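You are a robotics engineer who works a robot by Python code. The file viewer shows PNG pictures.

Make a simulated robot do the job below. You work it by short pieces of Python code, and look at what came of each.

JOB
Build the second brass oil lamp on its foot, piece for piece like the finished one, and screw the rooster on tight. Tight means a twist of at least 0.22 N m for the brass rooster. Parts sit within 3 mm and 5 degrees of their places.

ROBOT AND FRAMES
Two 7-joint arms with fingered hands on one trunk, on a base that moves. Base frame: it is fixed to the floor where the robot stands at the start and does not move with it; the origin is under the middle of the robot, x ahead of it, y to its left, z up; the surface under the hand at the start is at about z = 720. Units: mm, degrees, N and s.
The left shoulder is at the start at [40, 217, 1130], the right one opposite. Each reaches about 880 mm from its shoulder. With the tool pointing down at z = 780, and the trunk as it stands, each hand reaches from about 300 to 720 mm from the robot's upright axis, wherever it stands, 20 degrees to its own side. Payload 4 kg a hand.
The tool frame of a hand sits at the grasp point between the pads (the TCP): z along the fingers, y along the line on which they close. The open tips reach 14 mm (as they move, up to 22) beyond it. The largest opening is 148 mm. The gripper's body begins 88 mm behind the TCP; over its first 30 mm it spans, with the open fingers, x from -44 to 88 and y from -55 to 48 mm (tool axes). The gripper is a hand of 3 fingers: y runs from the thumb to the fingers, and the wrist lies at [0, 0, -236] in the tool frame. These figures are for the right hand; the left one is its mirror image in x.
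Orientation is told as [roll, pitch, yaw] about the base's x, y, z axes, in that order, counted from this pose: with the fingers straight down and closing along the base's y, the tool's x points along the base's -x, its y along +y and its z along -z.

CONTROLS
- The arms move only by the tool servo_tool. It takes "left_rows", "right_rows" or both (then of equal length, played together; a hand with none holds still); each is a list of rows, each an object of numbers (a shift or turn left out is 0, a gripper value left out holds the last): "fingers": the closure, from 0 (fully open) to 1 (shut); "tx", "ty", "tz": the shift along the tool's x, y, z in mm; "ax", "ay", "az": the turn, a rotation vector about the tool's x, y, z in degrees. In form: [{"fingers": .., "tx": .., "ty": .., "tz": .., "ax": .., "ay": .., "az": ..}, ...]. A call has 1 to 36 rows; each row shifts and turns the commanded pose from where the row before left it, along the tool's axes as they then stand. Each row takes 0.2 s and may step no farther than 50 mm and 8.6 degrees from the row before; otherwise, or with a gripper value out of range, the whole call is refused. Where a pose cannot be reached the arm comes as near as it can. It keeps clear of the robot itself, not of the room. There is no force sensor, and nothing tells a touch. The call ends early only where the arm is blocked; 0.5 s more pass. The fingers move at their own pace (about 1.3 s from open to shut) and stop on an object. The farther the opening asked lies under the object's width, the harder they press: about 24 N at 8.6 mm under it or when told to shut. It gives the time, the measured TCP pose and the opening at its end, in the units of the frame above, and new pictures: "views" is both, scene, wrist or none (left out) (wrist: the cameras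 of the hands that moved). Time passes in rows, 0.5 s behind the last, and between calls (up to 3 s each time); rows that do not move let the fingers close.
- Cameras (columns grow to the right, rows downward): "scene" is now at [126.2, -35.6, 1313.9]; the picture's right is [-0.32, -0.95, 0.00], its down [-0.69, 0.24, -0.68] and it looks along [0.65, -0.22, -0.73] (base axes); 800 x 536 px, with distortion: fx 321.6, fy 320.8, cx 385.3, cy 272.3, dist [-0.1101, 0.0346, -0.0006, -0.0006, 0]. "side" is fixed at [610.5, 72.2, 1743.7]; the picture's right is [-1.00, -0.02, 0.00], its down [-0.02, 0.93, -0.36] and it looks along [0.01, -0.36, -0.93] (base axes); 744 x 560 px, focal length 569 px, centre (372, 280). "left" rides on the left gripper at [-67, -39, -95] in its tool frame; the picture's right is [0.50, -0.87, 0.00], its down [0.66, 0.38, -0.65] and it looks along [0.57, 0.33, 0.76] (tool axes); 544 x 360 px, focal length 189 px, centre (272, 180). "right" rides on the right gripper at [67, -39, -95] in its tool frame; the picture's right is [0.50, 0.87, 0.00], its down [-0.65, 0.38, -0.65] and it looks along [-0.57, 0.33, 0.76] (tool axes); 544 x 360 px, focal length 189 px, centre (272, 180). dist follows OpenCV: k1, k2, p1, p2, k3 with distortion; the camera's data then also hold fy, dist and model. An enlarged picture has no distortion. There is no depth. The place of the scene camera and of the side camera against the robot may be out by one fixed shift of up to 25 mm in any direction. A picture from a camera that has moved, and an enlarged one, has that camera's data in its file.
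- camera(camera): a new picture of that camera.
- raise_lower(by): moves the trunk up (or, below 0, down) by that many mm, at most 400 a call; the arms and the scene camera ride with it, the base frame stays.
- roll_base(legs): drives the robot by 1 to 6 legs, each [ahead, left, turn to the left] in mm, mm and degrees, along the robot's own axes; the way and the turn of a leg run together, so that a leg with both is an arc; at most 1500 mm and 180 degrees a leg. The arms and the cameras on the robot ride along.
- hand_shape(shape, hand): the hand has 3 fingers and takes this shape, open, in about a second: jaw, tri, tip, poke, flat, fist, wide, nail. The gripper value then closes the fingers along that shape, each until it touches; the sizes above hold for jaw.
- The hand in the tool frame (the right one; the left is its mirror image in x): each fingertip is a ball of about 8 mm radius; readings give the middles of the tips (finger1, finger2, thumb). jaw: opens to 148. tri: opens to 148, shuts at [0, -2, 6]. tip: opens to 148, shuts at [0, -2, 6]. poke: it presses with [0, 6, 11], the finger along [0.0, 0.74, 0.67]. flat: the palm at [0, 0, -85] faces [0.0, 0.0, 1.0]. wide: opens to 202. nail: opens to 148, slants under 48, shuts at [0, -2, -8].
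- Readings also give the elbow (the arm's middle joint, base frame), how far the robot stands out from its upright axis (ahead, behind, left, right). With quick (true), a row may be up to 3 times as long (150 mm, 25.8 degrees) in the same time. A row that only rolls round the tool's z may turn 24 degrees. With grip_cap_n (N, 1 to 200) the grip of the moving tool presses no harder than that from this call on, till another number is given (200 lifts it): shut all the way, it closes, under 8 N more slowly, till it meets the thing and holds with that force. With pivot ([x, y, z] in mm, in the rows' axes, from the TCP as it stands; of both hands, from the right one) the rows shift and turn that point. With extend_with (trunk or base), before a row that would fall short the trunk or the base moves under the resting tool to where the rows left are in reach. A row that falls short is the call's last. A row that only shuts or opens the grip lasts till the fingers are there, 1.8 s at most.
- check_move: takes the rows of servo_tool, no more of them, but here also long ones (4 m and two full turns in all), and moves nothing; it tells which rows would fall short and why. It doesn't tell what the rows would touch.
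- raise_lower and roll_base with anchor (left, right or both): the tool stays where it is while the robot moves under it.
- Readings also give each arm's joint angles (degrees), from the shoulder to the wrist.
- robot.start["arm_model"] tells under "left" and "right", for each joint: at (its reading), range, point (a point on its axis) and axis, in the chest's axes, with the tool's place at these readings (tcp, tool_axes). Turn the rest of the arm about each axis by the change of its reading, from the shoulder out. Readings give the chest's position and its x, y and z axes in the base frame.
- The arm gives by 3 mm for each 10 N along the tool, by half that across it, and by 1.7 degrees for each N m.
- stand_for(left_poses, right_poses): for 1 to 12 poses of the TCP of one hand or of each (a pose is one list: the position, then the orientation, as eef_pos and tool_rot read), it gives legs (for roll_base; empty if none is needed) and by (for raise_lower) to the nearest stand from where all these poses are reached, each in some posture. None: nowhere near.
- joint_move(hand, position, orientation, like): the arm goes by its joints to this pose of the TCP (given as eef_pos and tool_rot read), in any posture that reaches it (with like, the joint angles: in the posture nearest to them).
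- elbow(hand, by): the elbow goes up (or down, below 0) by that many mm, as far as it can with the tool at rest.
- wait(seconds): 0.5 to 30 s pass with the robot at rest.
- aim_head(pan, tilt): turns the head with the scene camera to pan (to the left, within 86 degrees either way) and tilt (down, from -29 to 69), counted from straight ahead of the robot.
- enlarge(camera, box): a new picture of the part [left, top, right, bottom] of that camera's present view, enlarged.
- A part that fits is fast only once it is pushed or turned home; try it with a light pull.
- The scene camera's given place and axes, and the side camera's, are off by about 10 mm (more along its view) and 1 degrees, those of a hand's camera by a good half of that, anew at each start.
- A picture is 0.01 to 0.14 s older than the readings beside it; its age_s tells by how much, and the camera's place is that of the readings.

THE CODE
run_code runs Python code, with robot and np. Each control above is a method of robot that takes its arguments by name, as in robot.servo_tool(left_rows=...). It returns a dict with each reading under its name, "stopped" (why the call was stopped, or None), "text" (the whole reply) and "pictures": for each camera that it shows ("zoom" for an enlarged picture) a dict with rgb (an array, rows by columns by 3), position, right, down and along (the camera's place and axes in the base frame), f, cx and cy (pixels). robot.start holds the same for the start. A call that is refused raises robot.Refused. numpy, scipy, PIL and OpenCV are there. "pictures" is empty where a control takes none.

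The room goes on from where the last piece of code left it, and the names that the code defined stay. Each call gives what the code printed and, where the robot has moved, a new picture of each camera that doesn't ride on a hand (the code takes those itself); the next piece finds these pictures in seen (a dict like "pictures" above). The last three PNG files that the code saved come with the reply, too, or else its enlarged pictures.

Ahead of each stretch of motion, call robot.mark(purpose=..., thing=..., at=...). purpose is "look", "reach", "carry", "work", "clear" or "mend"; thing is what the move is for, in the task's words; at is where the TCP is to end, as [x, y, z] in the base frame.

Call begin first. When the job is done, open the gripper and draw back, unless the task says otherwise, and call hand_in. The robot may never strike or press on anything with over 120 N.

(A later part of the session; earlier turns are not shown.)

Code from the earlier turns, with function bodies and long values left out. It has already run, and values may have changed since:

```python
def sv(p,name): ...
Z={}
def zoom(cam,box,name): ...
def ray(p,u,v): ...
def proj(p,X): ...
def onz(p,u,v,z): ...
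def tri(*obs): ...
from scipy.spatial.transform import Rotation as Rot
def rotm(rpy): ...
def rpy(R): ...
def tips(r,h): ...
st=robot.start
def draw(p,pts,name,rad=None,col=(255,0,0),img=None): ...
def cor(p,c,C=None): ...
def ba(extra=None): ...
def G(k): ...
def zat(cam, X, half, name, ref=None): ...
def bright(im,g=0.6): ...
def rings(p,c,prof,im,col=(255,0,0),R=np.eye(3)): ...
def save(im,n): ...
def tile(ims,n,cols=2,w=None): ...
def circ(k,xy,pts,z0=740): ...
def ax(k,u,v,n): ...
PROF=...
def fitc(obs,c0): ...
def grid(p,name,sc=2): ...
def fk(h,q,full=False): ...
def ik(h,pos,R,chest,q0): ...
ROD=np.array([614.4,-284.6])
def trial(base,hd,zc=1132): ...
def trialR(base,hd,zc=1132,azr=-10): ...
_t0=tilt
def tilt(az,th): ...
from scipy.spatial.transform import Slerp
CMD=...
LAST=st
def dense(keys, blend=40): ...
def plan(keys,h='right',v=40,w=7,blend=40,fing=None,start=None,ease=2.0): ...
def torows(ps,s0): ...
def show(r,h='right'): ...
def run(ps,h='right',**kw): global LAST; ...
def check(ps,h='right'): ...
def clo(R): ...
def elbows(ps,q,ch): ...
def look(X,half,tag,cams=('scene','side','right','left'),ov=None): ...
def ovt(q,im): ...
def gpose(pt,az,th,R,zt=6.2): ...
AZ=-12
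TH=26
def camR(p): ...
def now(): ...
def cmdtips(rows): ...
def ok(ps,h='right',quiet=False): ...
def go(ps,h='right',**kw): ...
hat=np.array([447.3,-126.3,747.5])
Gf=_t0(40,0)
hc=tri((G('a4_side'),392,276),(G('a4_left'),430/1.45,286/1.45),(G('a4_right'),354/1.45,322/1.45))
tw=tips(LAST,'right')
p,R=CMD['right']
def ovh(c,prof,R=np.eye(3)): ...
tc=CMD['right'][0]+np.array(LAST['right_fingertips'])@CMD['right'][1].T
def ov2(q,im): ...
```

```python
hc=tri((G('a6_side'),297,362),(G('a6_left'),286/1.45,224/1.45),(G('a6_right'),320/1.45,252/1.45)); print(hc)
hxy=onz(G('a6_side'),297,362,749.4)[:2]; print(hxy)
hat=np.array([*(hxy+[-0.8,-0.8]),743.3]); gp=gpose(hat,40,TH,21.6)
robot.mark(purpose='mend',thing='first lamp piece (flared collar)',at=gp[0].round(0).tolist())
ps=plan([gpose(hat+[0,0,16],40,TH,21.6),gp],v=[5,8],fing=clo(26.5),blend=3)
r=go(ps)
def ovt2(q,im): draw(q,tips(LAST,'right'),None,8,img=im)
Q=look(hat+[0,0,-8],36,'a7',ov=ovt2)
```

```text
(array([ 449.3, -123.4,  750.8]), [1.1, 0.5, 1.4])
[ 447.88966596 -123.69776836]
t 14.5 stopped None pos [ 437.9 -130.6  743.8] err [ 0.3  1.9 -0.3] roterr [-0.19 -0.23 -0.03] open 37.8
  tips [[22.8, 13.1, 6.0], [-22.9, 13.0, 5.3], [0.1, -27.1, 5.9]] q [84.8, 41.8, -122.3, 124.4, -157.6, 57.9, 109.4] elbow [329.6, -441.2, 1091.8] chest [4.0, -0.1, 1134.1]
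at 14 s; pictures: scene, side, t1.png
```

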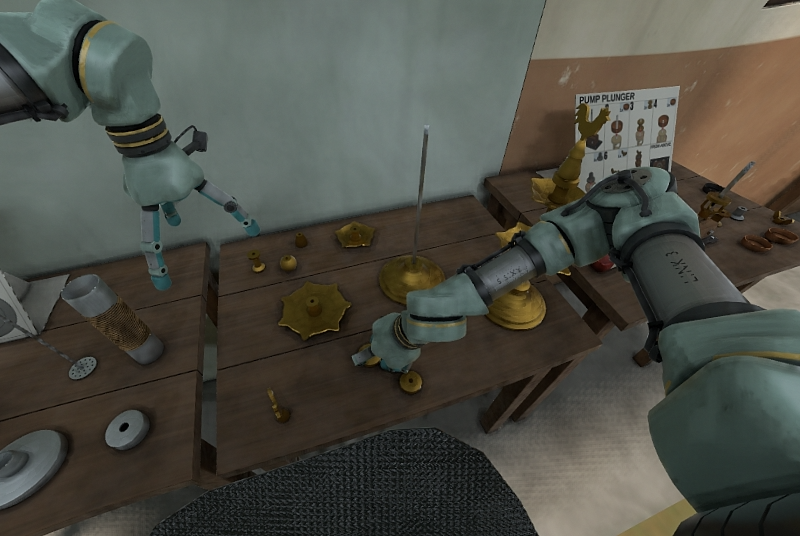

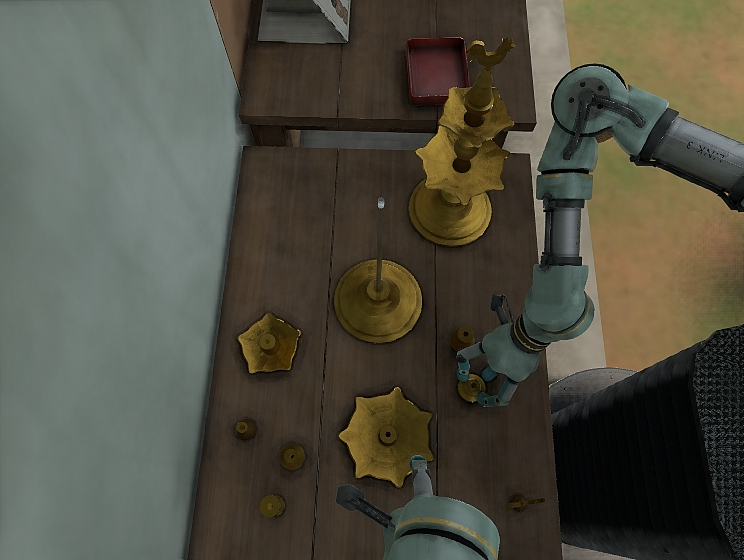

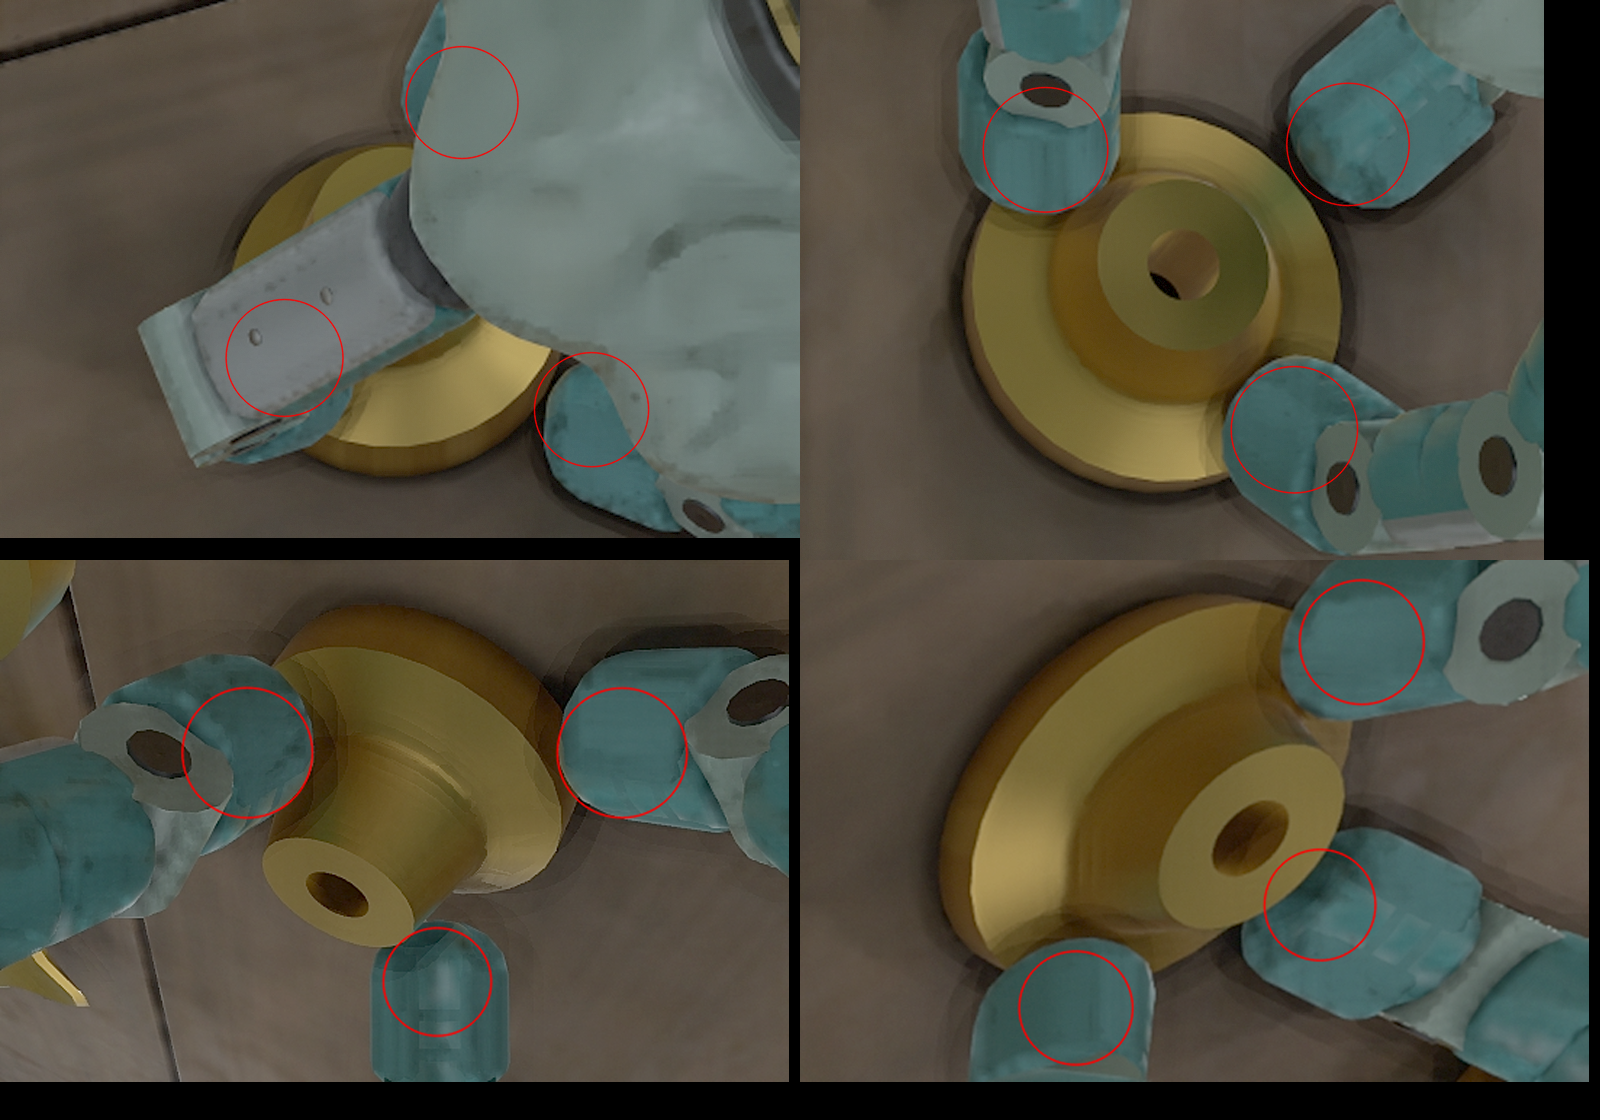

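```python
p,R=CMD['right']; r=run([(p,R,1.0),(p,R,None)],grip_cap_n=14)
Q=look(hat+[0,0,-8],36,'a8',ov=ovh([*hxy,719.4],PROF['hat']))
```

```text
t 15.7 stopped None pos [ 437.8 -130.7  744.1] err [ 0.2  1.8 -0. ] roterr [-0.06 -0.17 -0.09] open 27.0
  tips [[5.8, 3.6, -1.3], [-12.5, 11.2, 4.5], [0.2, -19.3, 3.7]] q [84.8, 41.8, -122.3, 124.5, -157.6, 57.8, 109.4] elbow [323.5, -441.1, 1091.2] chest [3.9, -0.2, 1134.1]
at 16 s; pictures: scene, side, t1.png
```

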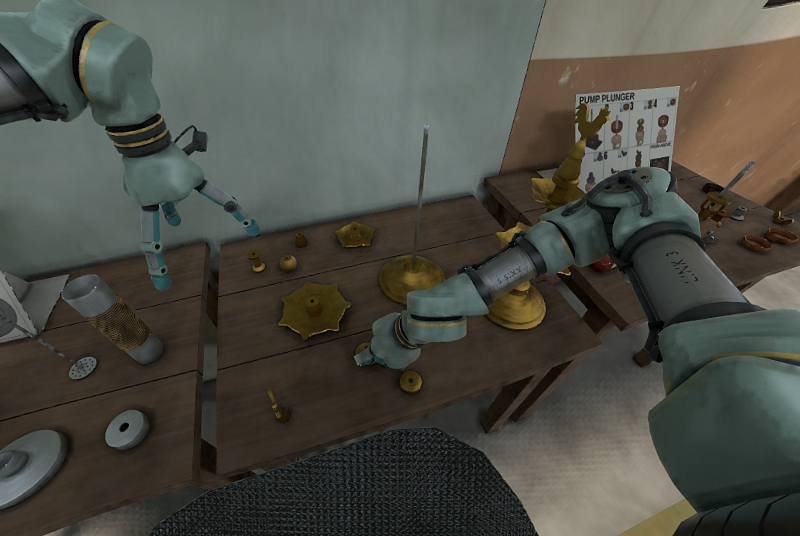

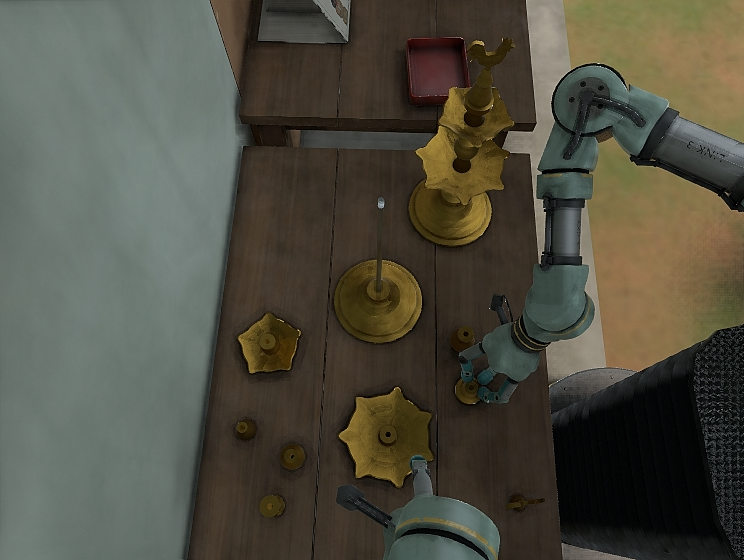

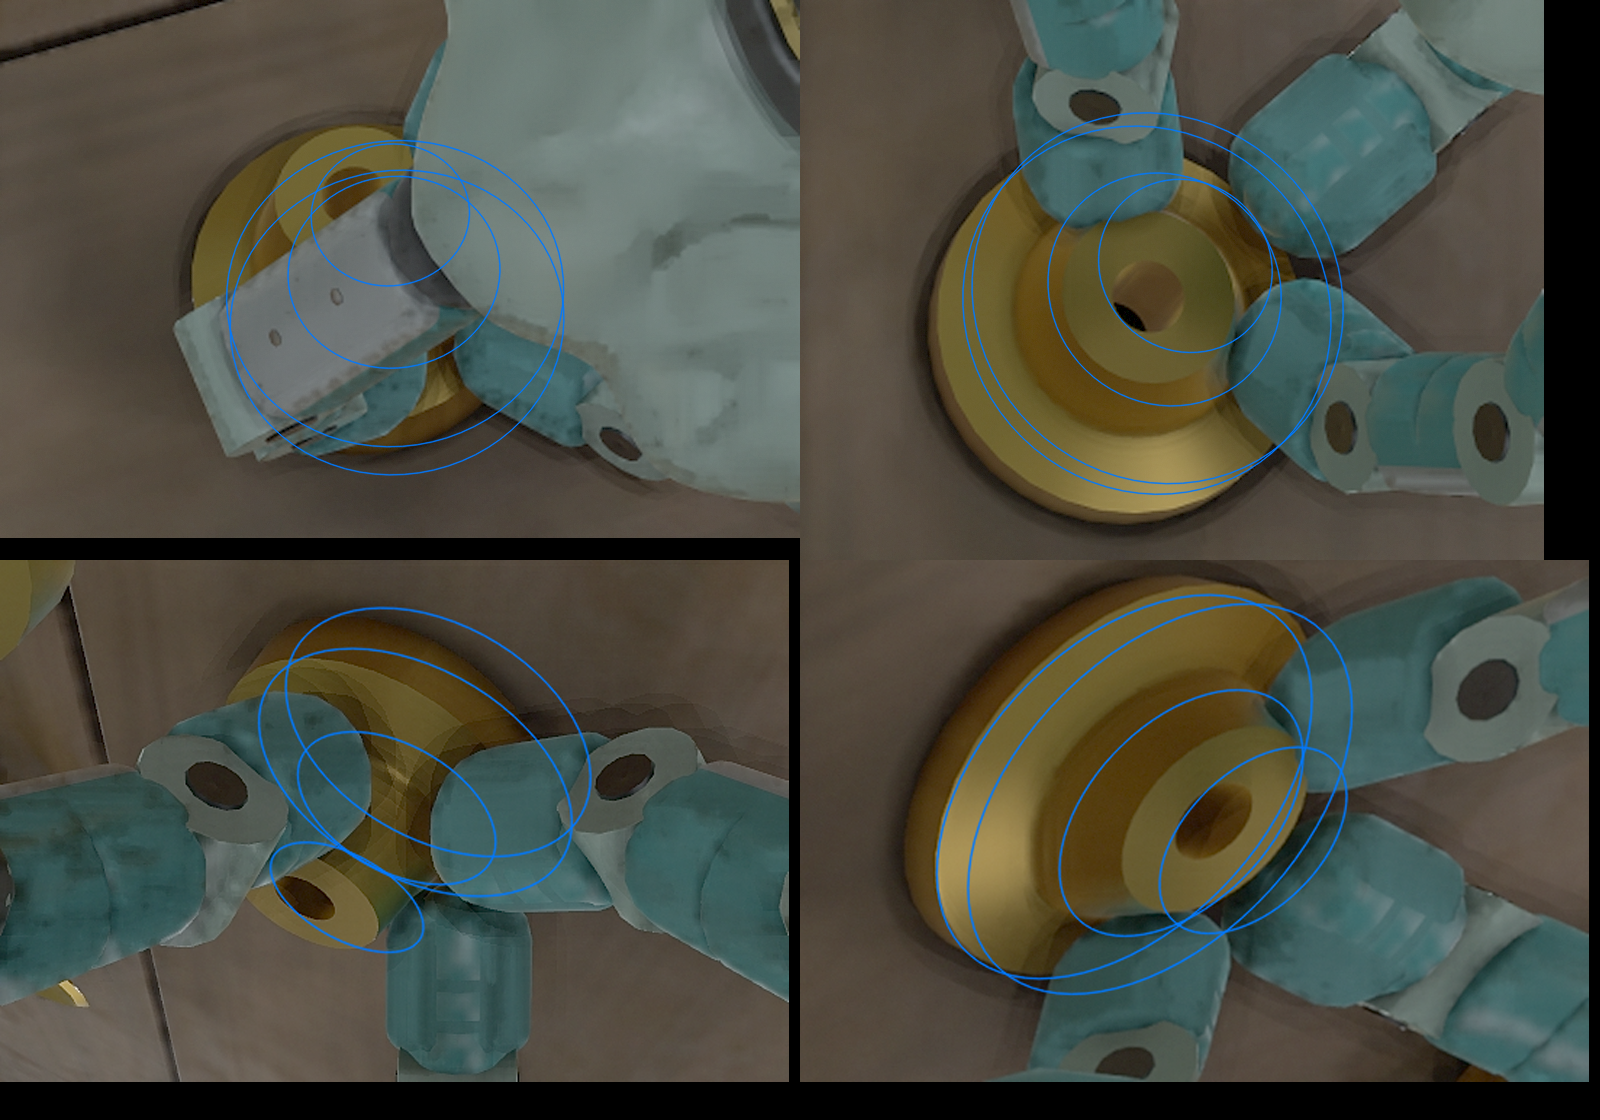

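```python
print(tri((G('a8_side'),348,297),(G('a8_left'),413/1.45,261/1.45),(G('a8_right'),308/1.45,338/1.45)))
hxy=onz(G('a8_side'),348,297,749.4)[:2]; print(hxy)
fw=np.array([np.cos(np.radians(40)),np.sin(np.radians(40)),0])
hat=np.array([*(hxy+[-0.8,-1.2]),746.4])+1.5*fw
gp=gpose(hat,40,19,21.3)
robot.mark(purpose='mend',thing='first lamp piece (flared collar)',at=gp[0].round(0).tolist())
p,R=CMD['right']
ps=[(p,R,clo(26))]+plan([gpose(hat-4*fw+[0,0,0.5],40,21,21.3),gp],v=3,w=2.5,blend=2,ease=1)
r=go(ps)
Q=look(hat+[0,0,-8],36,'a9',ov=ovt2)
```

```text
(array([ 453.1, -119.6,  749.1]), [0.3, 0.1, 0.4])
[ 452.76260978 -119.56902961]
t 18.0 stopped None pos [ 442.4 -128.   748.6] err [-1.5 -0.4 -0.2] roterr [ 0.01 -0.04 -0.22] open 36.0
  tips [[22.9, 12.1, 5.9], [-22.4, 13.3, 6.0], [0.0, -25.3, 6.7]] q [90.6, 36.4, -124.9, 120.6, -143.4, 57.7, 104.9] elbow [348.3, -416.4, 1118.2] chest [4.4, -0.3, 1132.0]
at 18 s; pictures: scene, side, t1.png
```

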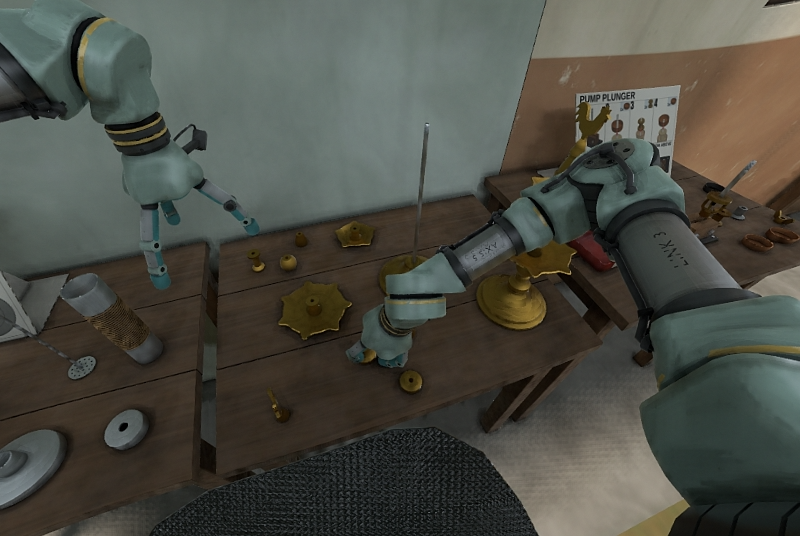

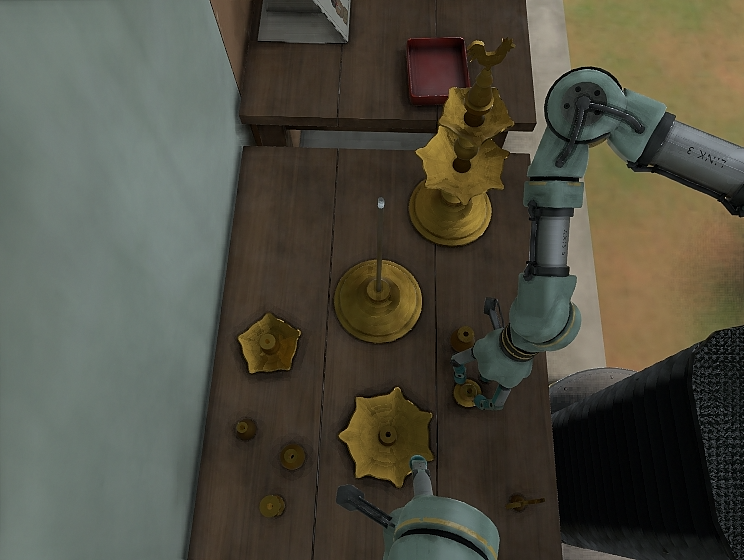

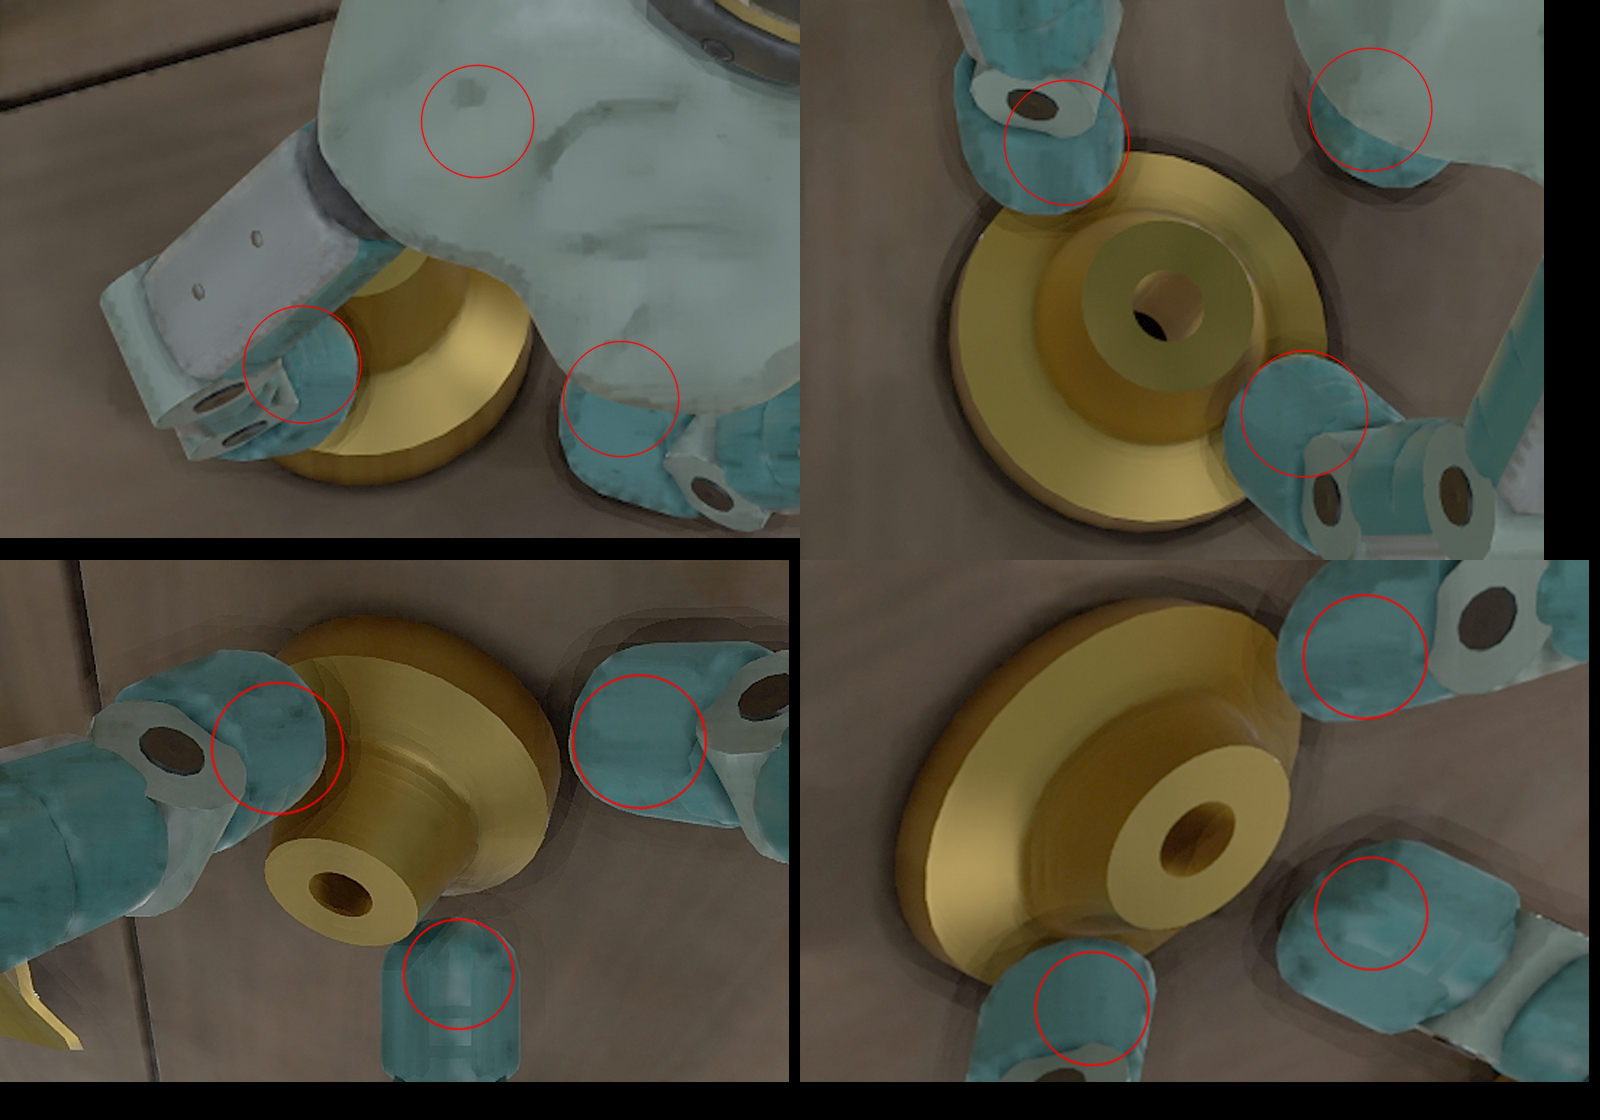

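```python
print(tri((G('a9_side'),368,305),(G('a9_left'),397/1.45,278/1.45),(G('a9_right'),341/1.45,332/1.45)))
hxy=onz(G('a9_side'),368,305,749.4)[:2]; print(hxy)
hat=np.array([*(hxy+[-0.8,-0.8]),746.6])+2.0*fw
gp=gpose(hat,40,19,21.3); print(gp[0]-CMD['right'][0])
ps=plan([gp],v=3,ease=1); p,R,_=ps[-1]; ps+=[(p,R,None),(p,R,1.0),(p,R,None)]
r=go(ps,grip_cap_n=5)
Q=look(hat+[0,0,-8],36,'a10',ov=ovh([*hxy,719.4],PROF['hat']))
```

```text
(array([ 456.2, -114.7,  749.1]), [0.5, 0.2, 0.7])
[ 455.6589684  -114.58448863]
[3.27938084 5.70593479 0.2       ]
t 20.5 stopped None pos [ 445.1 -122.5  749.1] err [-2.  -0.6  0.1] roterr [-0.08 -0.   -0.12] open 21.3
  tips [[8.6, 4.4, 6.1], [-16.9, 9.2, 5.9], [0.5, -23.9, 6.7]] q [90.5, 35.5, -124.4, 119.9, -142.7, 57.9, 104.7] elbow [351.2, -410.4, 1116.2] chest [4.1, -0.4, 1132.0]
at 20 s; pictures: scene, side, t1.png
```

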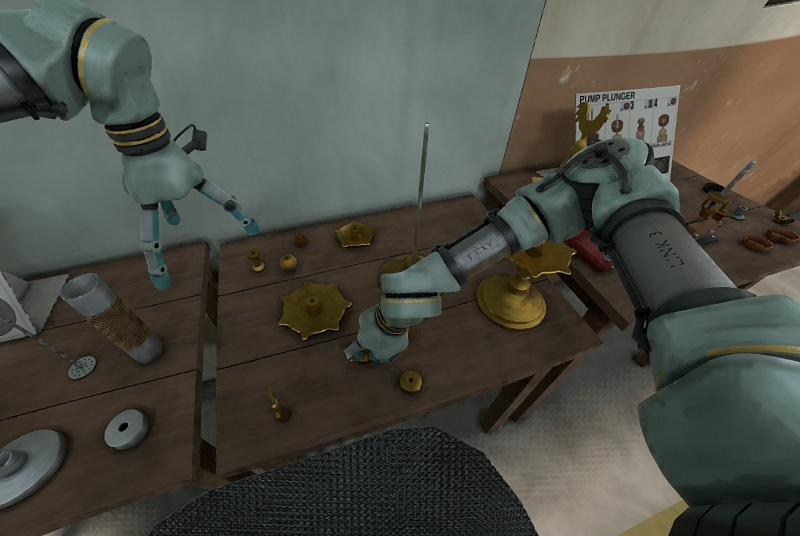

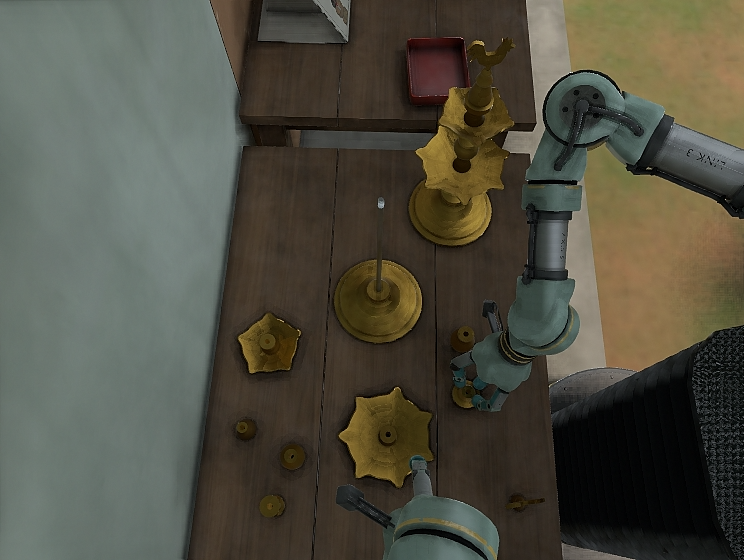

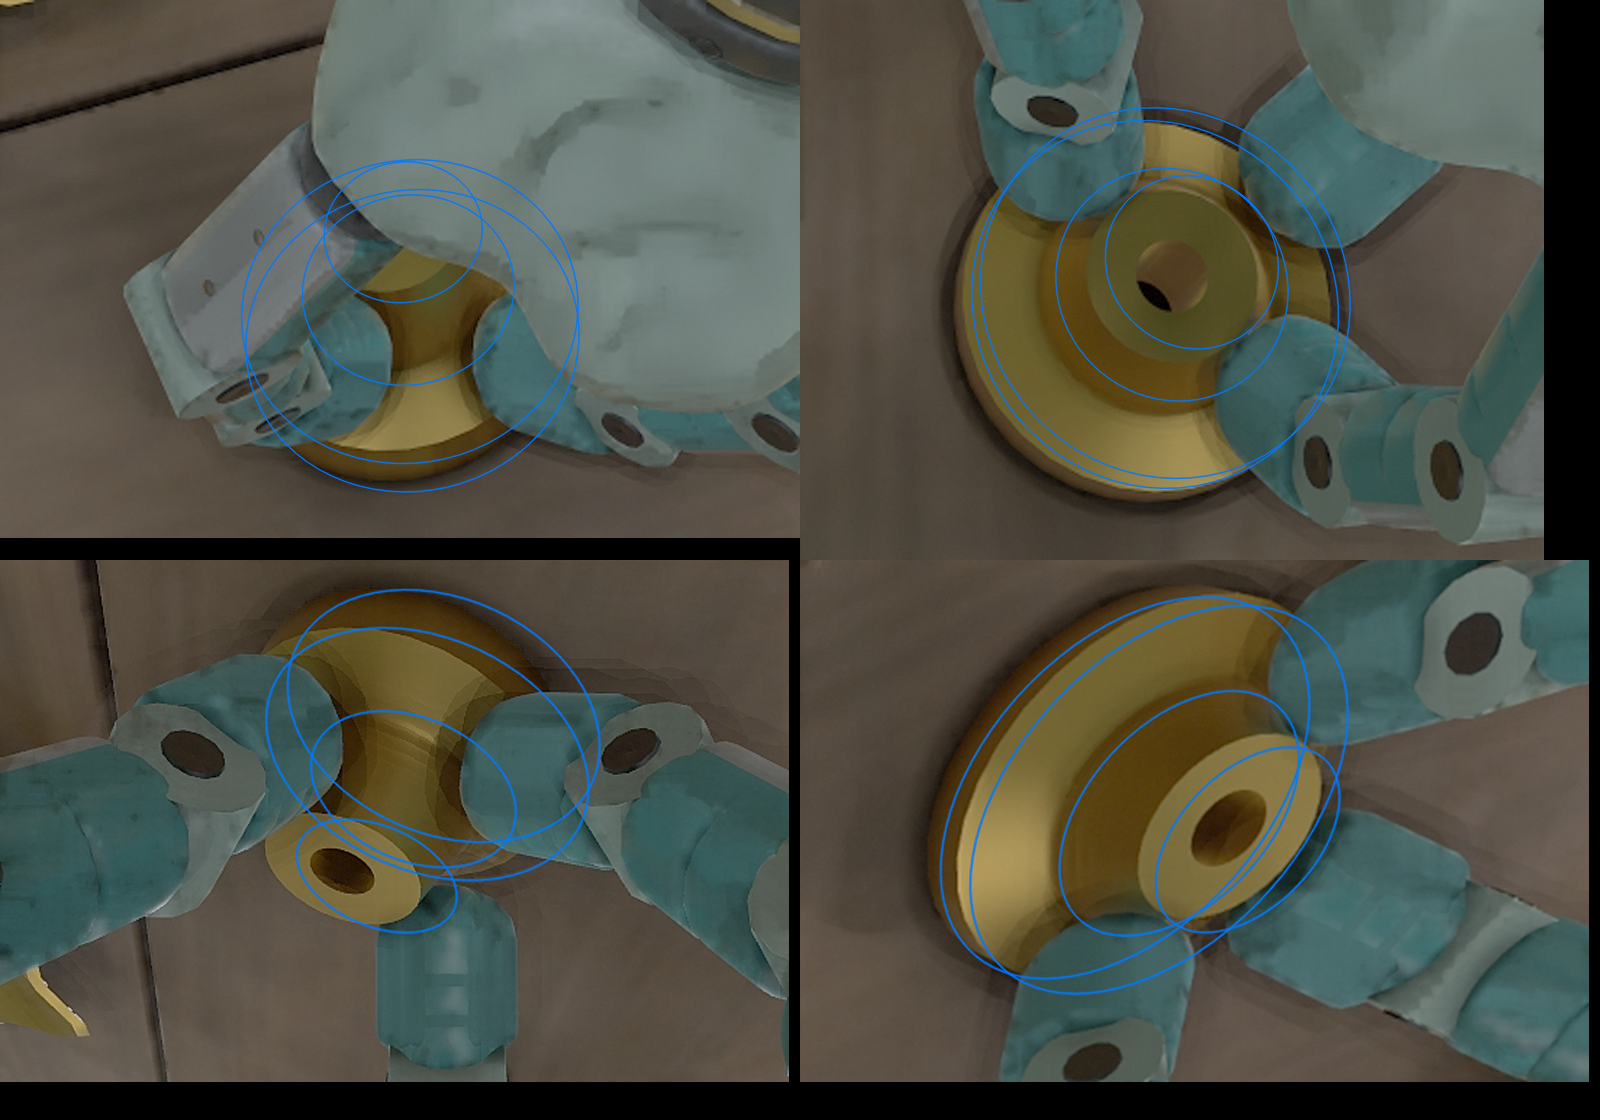

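```python
robot.mark(purpose='carry',thing='first lamp piece (flared collar)',at=gpose([*ROD,808],AZ,TH,21.3)[0].round(0).tolist())
p,R=CMD['right']; ps=[(p,R,1.0),(p,R,None)]+plan([(p+[0,0,20],R)],v=8)
r=go(ps,grip_cap_n=12)
Q=look(hat+[0,0,12],36,'a11',ov=ovh([457.6,-112.8,719.4+20],PROF['hat']))
```

```text
t 22.5 stopped None pos [ 447.3 -122.   769.5] err [ 0.2 -0.1  0.5] roterr [ 0.01 -0.04 -0.12] open 3.4
  tips [[6.4, 0.0, 5.8], [-6.6, 3.9, 7.5], [-0.2, -16.6, 6.0]] q [92.9, 36.2, -123.6, 121.4, -140.3, 59.0, 103.3] elbow [349.8, -412.1, 1131.2] chest [4.4, -0.3, 1132.0]
at 23 s; pictures: scene, side, t1.png
```

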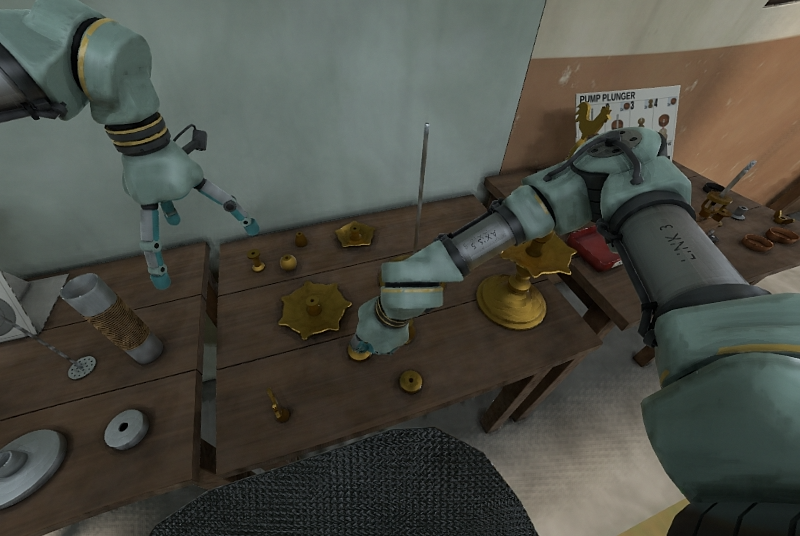

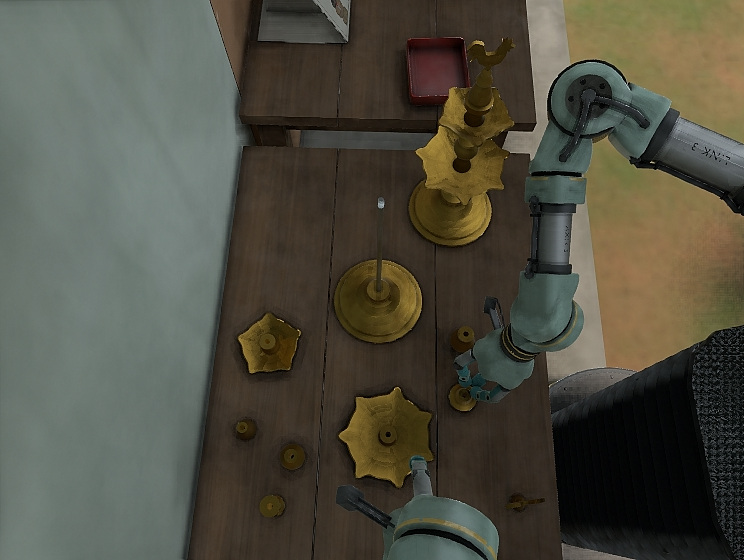

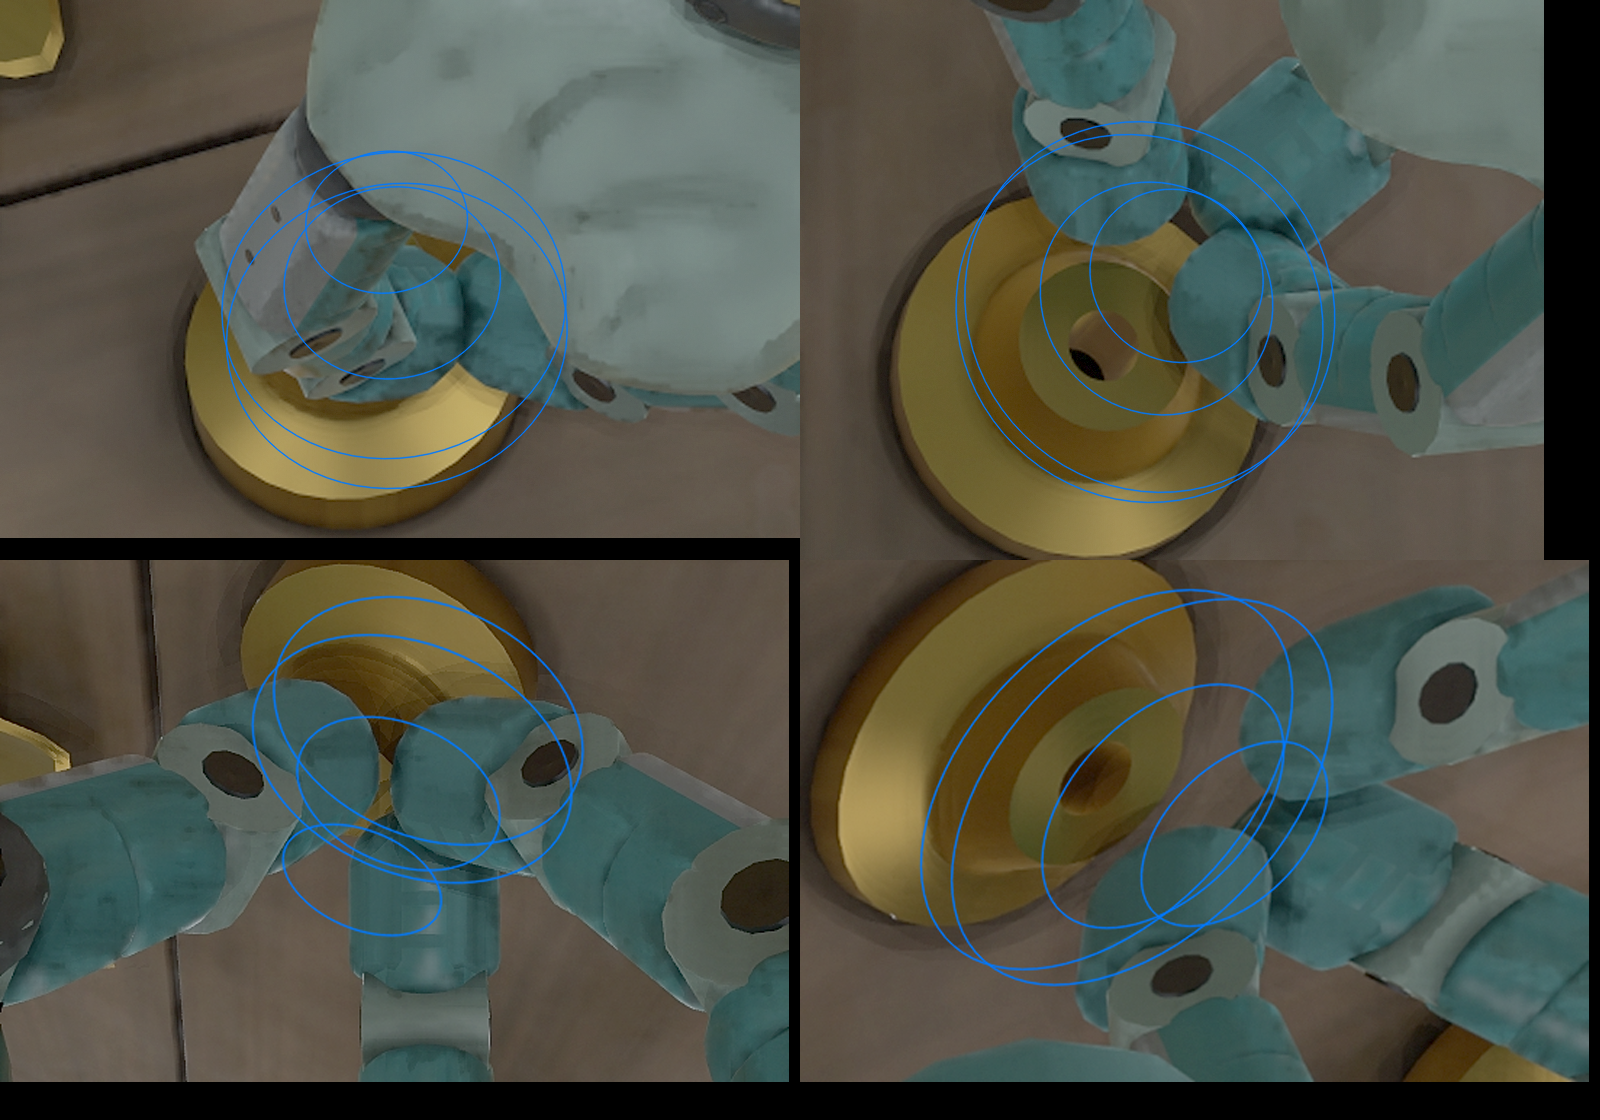

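```python
print(tri((G('a11_side'),304,345),(G('a11_left'),296/1.45,219/1.45)))
hxy=onz(G('a11_side'),304,345,749.4)[:2]; print(hxy)
ROD=np.array([613.6,-284.7])
def V(yaw): return rotm([0,0,yaw])
def bpose(z,rho=14.5,az=-48,pitch=0,roll=15,tip=np.array([71.2,41.3,6.2]),rod=None):
    # left hand level, thumb up, finger 2's tip at height z and rho short of the rod
    rod=ROD if rod is None else rod
    a=np.radians(az); d=np.array([np.cos(a),np.sin(a),0]); y=np.array([0,0,-1.]); x=np.cross(y,d); B=np.stack([x,y,d],1)
    B=Rot.from_rotvec(x*np.radians(-pitch)).as_matrix()@B
    B=B@Rot.from_euler('z',-roll,degrees=True).as_matrix()
    fd=B@np.array([31*.866+5,31*.5+5,94.]); fd[2]=0; fd/=np.linalg.norm(fd)
    return np.array([*rod,z])-rho*fd-B@tip,B
LT=np.array(st['left_fingertips'])
for z,pi in [(1030,0),(790,10)]:
    p,B=bpose(z,pitch=pi); print(p.round(0),rpy(B).round(0),'tips',(p+LT@B.T).round(0).tolist(),'wrist',(p-236*B[:,2]).round(0),'cam',(p+B@[-67,-39,-95]).round(0))
for zc in (1132,1182,1222):
    ch=(np.array([4.4,-0.3,zc]),0); q=np.array(LAST['right_joint angles']); print(zc)
    for n,p,R in [('hat',[*hxy,748],V(50)),('mid',[520,-180,1000],V(30)),('top',[*ROD,1140],V(10)),('topvase',[*ROD,1170],V(10)),('in',[*ROD,1050],V(10)),('big',[594,-40,755],V(20))]:
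        q,e,pts=ik('right',p,R,ch,q); print('  R',n,round(e,1),q.round(0),pts[3].round(0))
    q=np.array(LAST['left_joint angles'])
    pB,RB=bpose(1030); pm=(CMD['left'][0]+pB)/2; Rm=Slerp([0,1],Rot.from_matrix([CMD['left'][1],RB]))(.5).as_matrix()
    for n,p,R in [('mid',pm,Rm),('catch',pB,RB),('m',*bpose(900,pitch=5)),('low',*bpose(785,pitch=12))]:
        q,e,pts=ik('left',p,R,ch,q); print('  L',n,round(e,1),q.round(0),pts[3].round(0))
```

```text
(array([ 463.9, -107.4,  748.7]), [0.1, 0.1])
[ 463.93936413 -107.25481248]
[ 663. -213. 1051.] [-90.  15.  42.] tips [[710.0, -179.0, 993.0], [608.0, -271.0, 1030.0], [684.0, -203.0, 1131.0]] wrist [ 505.  -38. 1051.] cam [ 655.  -93. 1072.]
[ 666. -216.  812.] [-80.  15.  45.] tips [[706.0, -174.0, 754.0], [609.0, -271.0, 790.0], [695.0, -216.0, 890.0]] wrist [511. -43. 853.] cam [661. -99. 849.]
1132
  R hat 0.0 [  90.   24. -119.  101. -116.   73.   98.] [ 385. -340. 1117.]
  R mid 0.0 [ 116.   32. -112.   92.  -98.   99.   84.] [ 336. -388. 1263.]
  R top 0.0 [ 123.   20. -125.   39.  -99.  126.   48.] [ 345. -319. 1305.]
  R topvase 0.0 [ 123.   15. -130.   27. -100.  135.   36.] [ 351. -290. 1310.]
  R in 0.0 [ 116.   28. -117.   56. -100.  112.   66.] [ 347. -366. 1264.]
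  R big 0.0 [  84.    6. -110.   56. -107.   83.   97.] [ 404. -223. 1082.]
  L mid 0.0 [  83.   20.  -67.   85. -117.   75.  -26.] [ 392.  317. 1101.]
  L catch 1.7 [  47.  -15.  -29.   79. -161.   43.   -9.] [314. 108. 911.]
  L m 0.0 [  40.  -13.  -34.   69. -151.   30.  -14.] [289. 121. 878.]
  L low 0.0 [  41.  -12.  -41.   52. -133.   18.  -23.] [291. 124. 879.]
1182
  R hat 0.0 [  84.   22. -120.   96. -119.   69.   99.] [ 385. -331. 1131.]
  R mid 0.0 [ 111.   33. -113.   95. -101.   93.   88.] [ 345. -392. 1284.]
  R top 0.0 [ 120.   25. -121.   50.  -98.  117.   60.] [ 345. -349. 1336.]
  R topvase 0.0 [ 122.   23. -123.   44.  -98.  122.   53.] [ 344. -333. 1349.]
  R in 0.0 [ 112.   30. -117.   61.  -99.  105.   72.] [ 350. -378. 1290.]
  R big 0.0 [  79.    3. -112.   49. -106.   78.   95.] [ 398. -206. 1100.]
  L mid 0.0 [  78.   20.  -67.   86. -120.   72.  -26.] [ 387.  319. 1116.]
  L catch 0.0 [  44.  -12.  -34.   76. -157.   34.   -6.] [306. 125. 944.]
  L m 0.0 [  42.   -9.  -44.   62. -142.   17.   -9.] [296. 142. 928.]
  L low 0.0 [  51.   -9.  -74.   37. -133.   -7.   20.] [322. 130. 961.]
1222
  R hat 0.0 [  79.   21. -120.   91. -121.   66.   98.] [ 382. -323. 1142.]
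  R mid 0.0 [ 106.   33. -113.   96. -103.   90.   91.] [ 351. -393. 1301.]
  R top 0.0 [ 116.   28. -119.   56.  -98.  111.   66.] [ 347. -365. 1357.]
  R topvase 0.0 [ 119.   26. -120.   52.  -98.  115.   61.] [ 345. -353. 1371.]
  R in 0.0 [ 108.   32. -116.   63. -100.  100.   76.] [ 354. -385. 1308.]
  R big 0.0 [  74.   -0. -113.   41. -104.   75.   92.] [ 389. -187. 1111.]
  L mid 0.0 [  73.   21.  -68.   85. -122.   69.  -26.] [ 381.  319. 1130.]
  L catch 0.0 [  41.  -12.  -34.   73. -150.   28.  -11.] [294. 126. 971.]
  L m 0.0 [  45.   -6.  -56.   54. -132.    4.   -2.] [307. 152. 977.]
  L low 4.5 [  52.  -19.  -83.   11. -144.  -25.   50.] [ 306.   69. 1015.]
at 23 s; pictures: none, as the robot has not moved
```

```python
BIAS=np.array([-0.8,-0.8,0])
def vgrasp(xy,z,yaw): return np.array([xy[0],xy[1],z+6.1])+BIAS,V(yaw)
gp=vgrasp(hxy,719.4+23,60)
robot.mark(purpose='mend',thing='first lamp piece (flared collar)',at=gp[0].round(0).tolist())
ps=plan([(gp[0]+[0,0,24],gp[1]),gp],v=[8,10],w=5,blend=6,fing=clo(30))
p,R,_=ps[-1]; ps+=[(p,R,None),(p,R,1.0),(p,R,None)]
r=go(ps,grip_cap_n=14)
Q=look([*hxy,738],36,'a12',ov=ovh([*hxy,719.4],PROF['hat']))
```

```text
t 26.3 stopped None pos [ 464.9 -106.9  749.7] err [1.8 1.2 1.2] roterr [ 0.05  0.09 -0.1 ] open 21.4
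  tips [[15.3, 8.1, 5.6], [-16.2, 9.1, 5.7], [0.1, -19.0, 5.4]] q [93.9, 22.3, -123.8, 102.0, -112.1, 67.7, 91.2] elbow [389.4, -329.2, 1133.3] chest [2.9, -0.3, 1129.7]
at 26 s; pictures: scene, side, t1.png
```

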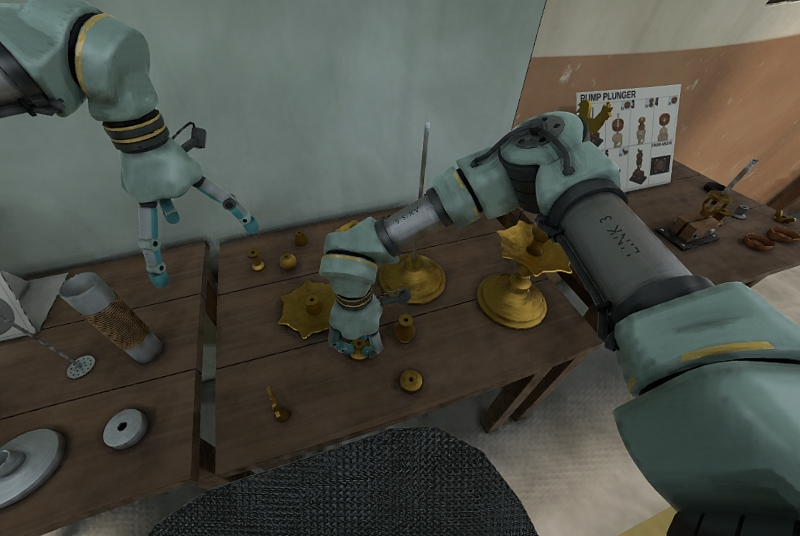

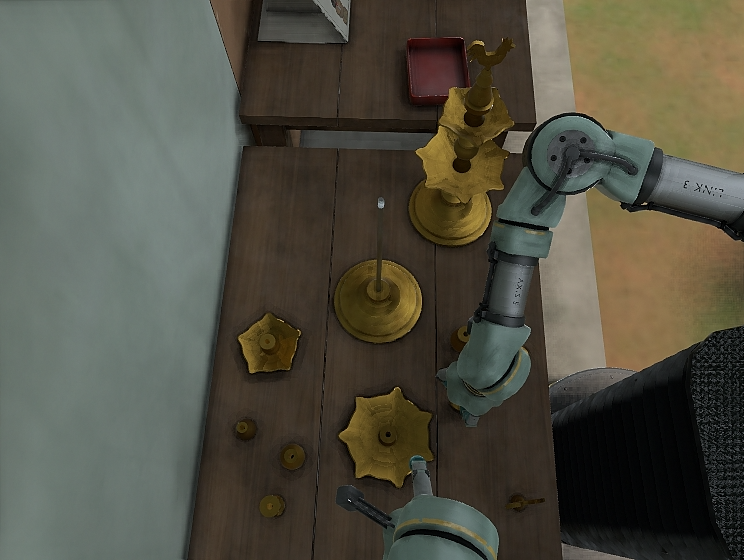

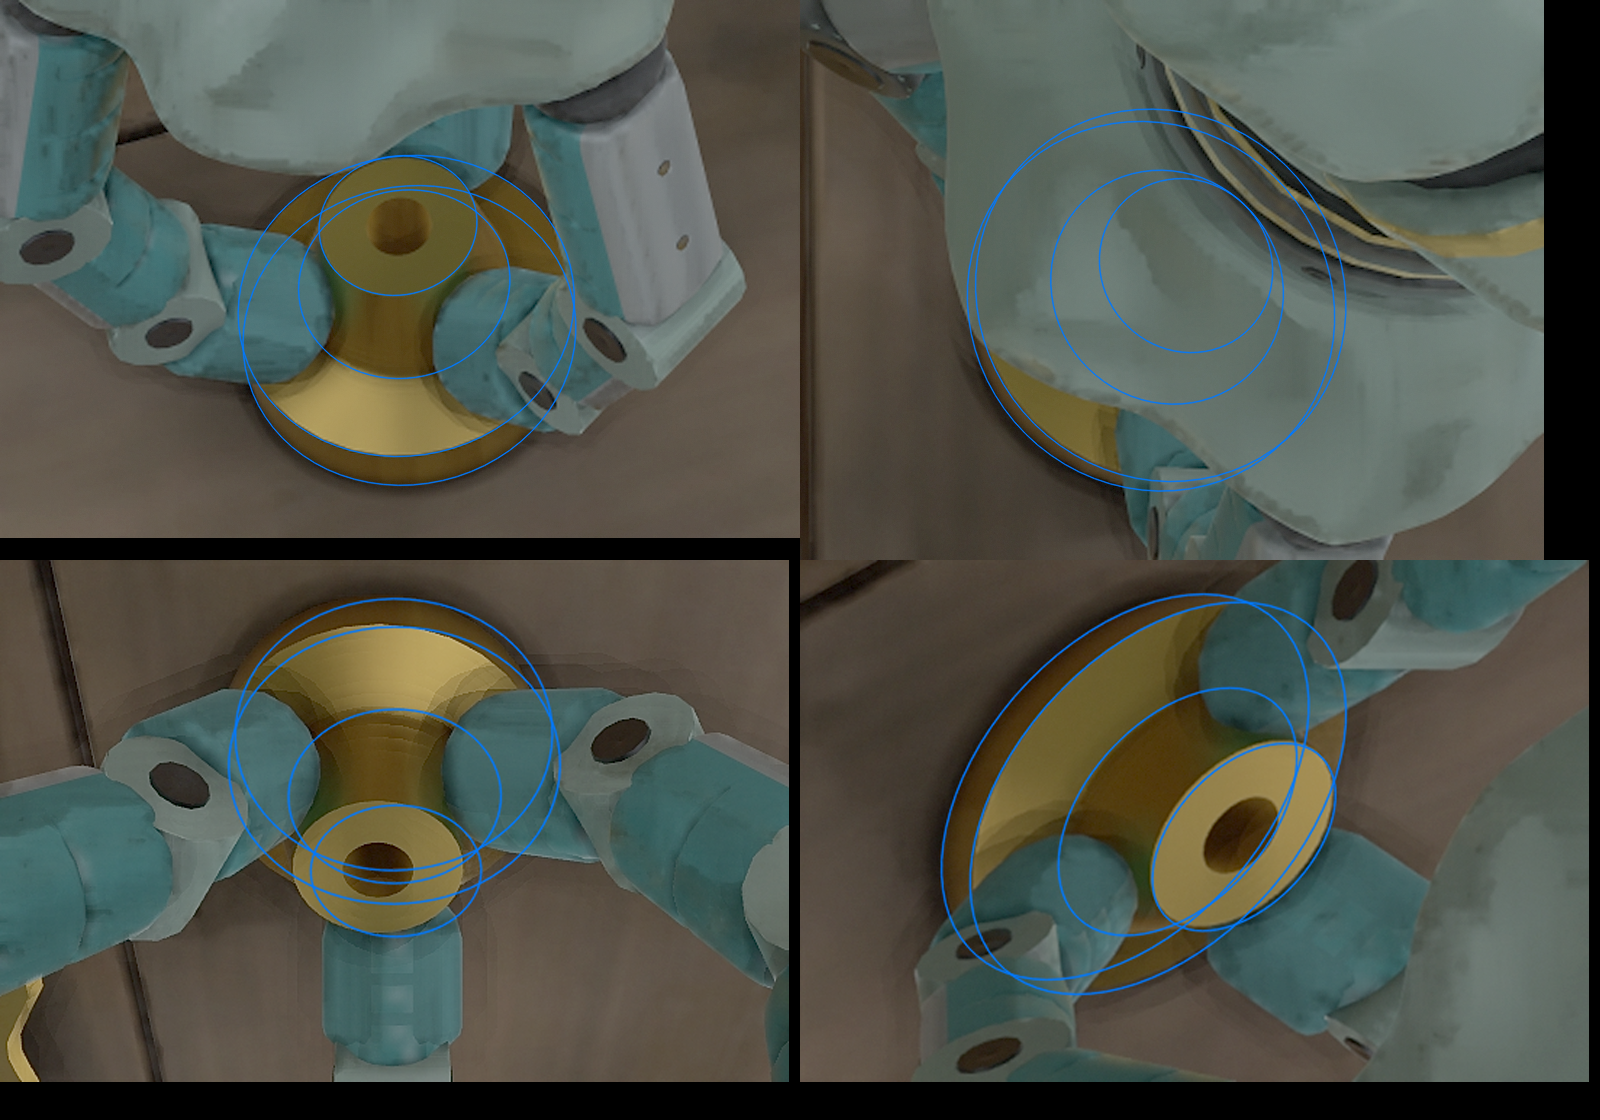

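```python
robot.mark(purpose='carry',thing='first lamp piece (flared collar)',at=[*ROD.round(0).tolist(),1075])
p,R=CMD['right']; r=go(plan([(p+[0,0,25],R)],v=10))
Q=look([*hxy,763],36,'a13',ov=ovh([*hxy,719.4+25],PROF['hat']))
```

```text
t 27.7 stopped None pos [ 461.9 -108.2  773.7] err [-1.2 -0.1  0.2] roterr [-0.04  0.14 -0.1 ] open 21.0
  tips [[13.8, 7.7, 5.5], [-15.1, 9.2, 5.9], [0.1, -19.0, 5.4]] q [96.7, 23.2, -122.9, 104.1, -110.6, 69.6, 90.5] elbow [386.6, -339.7, 1148.2] chest [3.1, -0.3, 1129.7]
at 28 s; pictures: scene, side, t1.png
```

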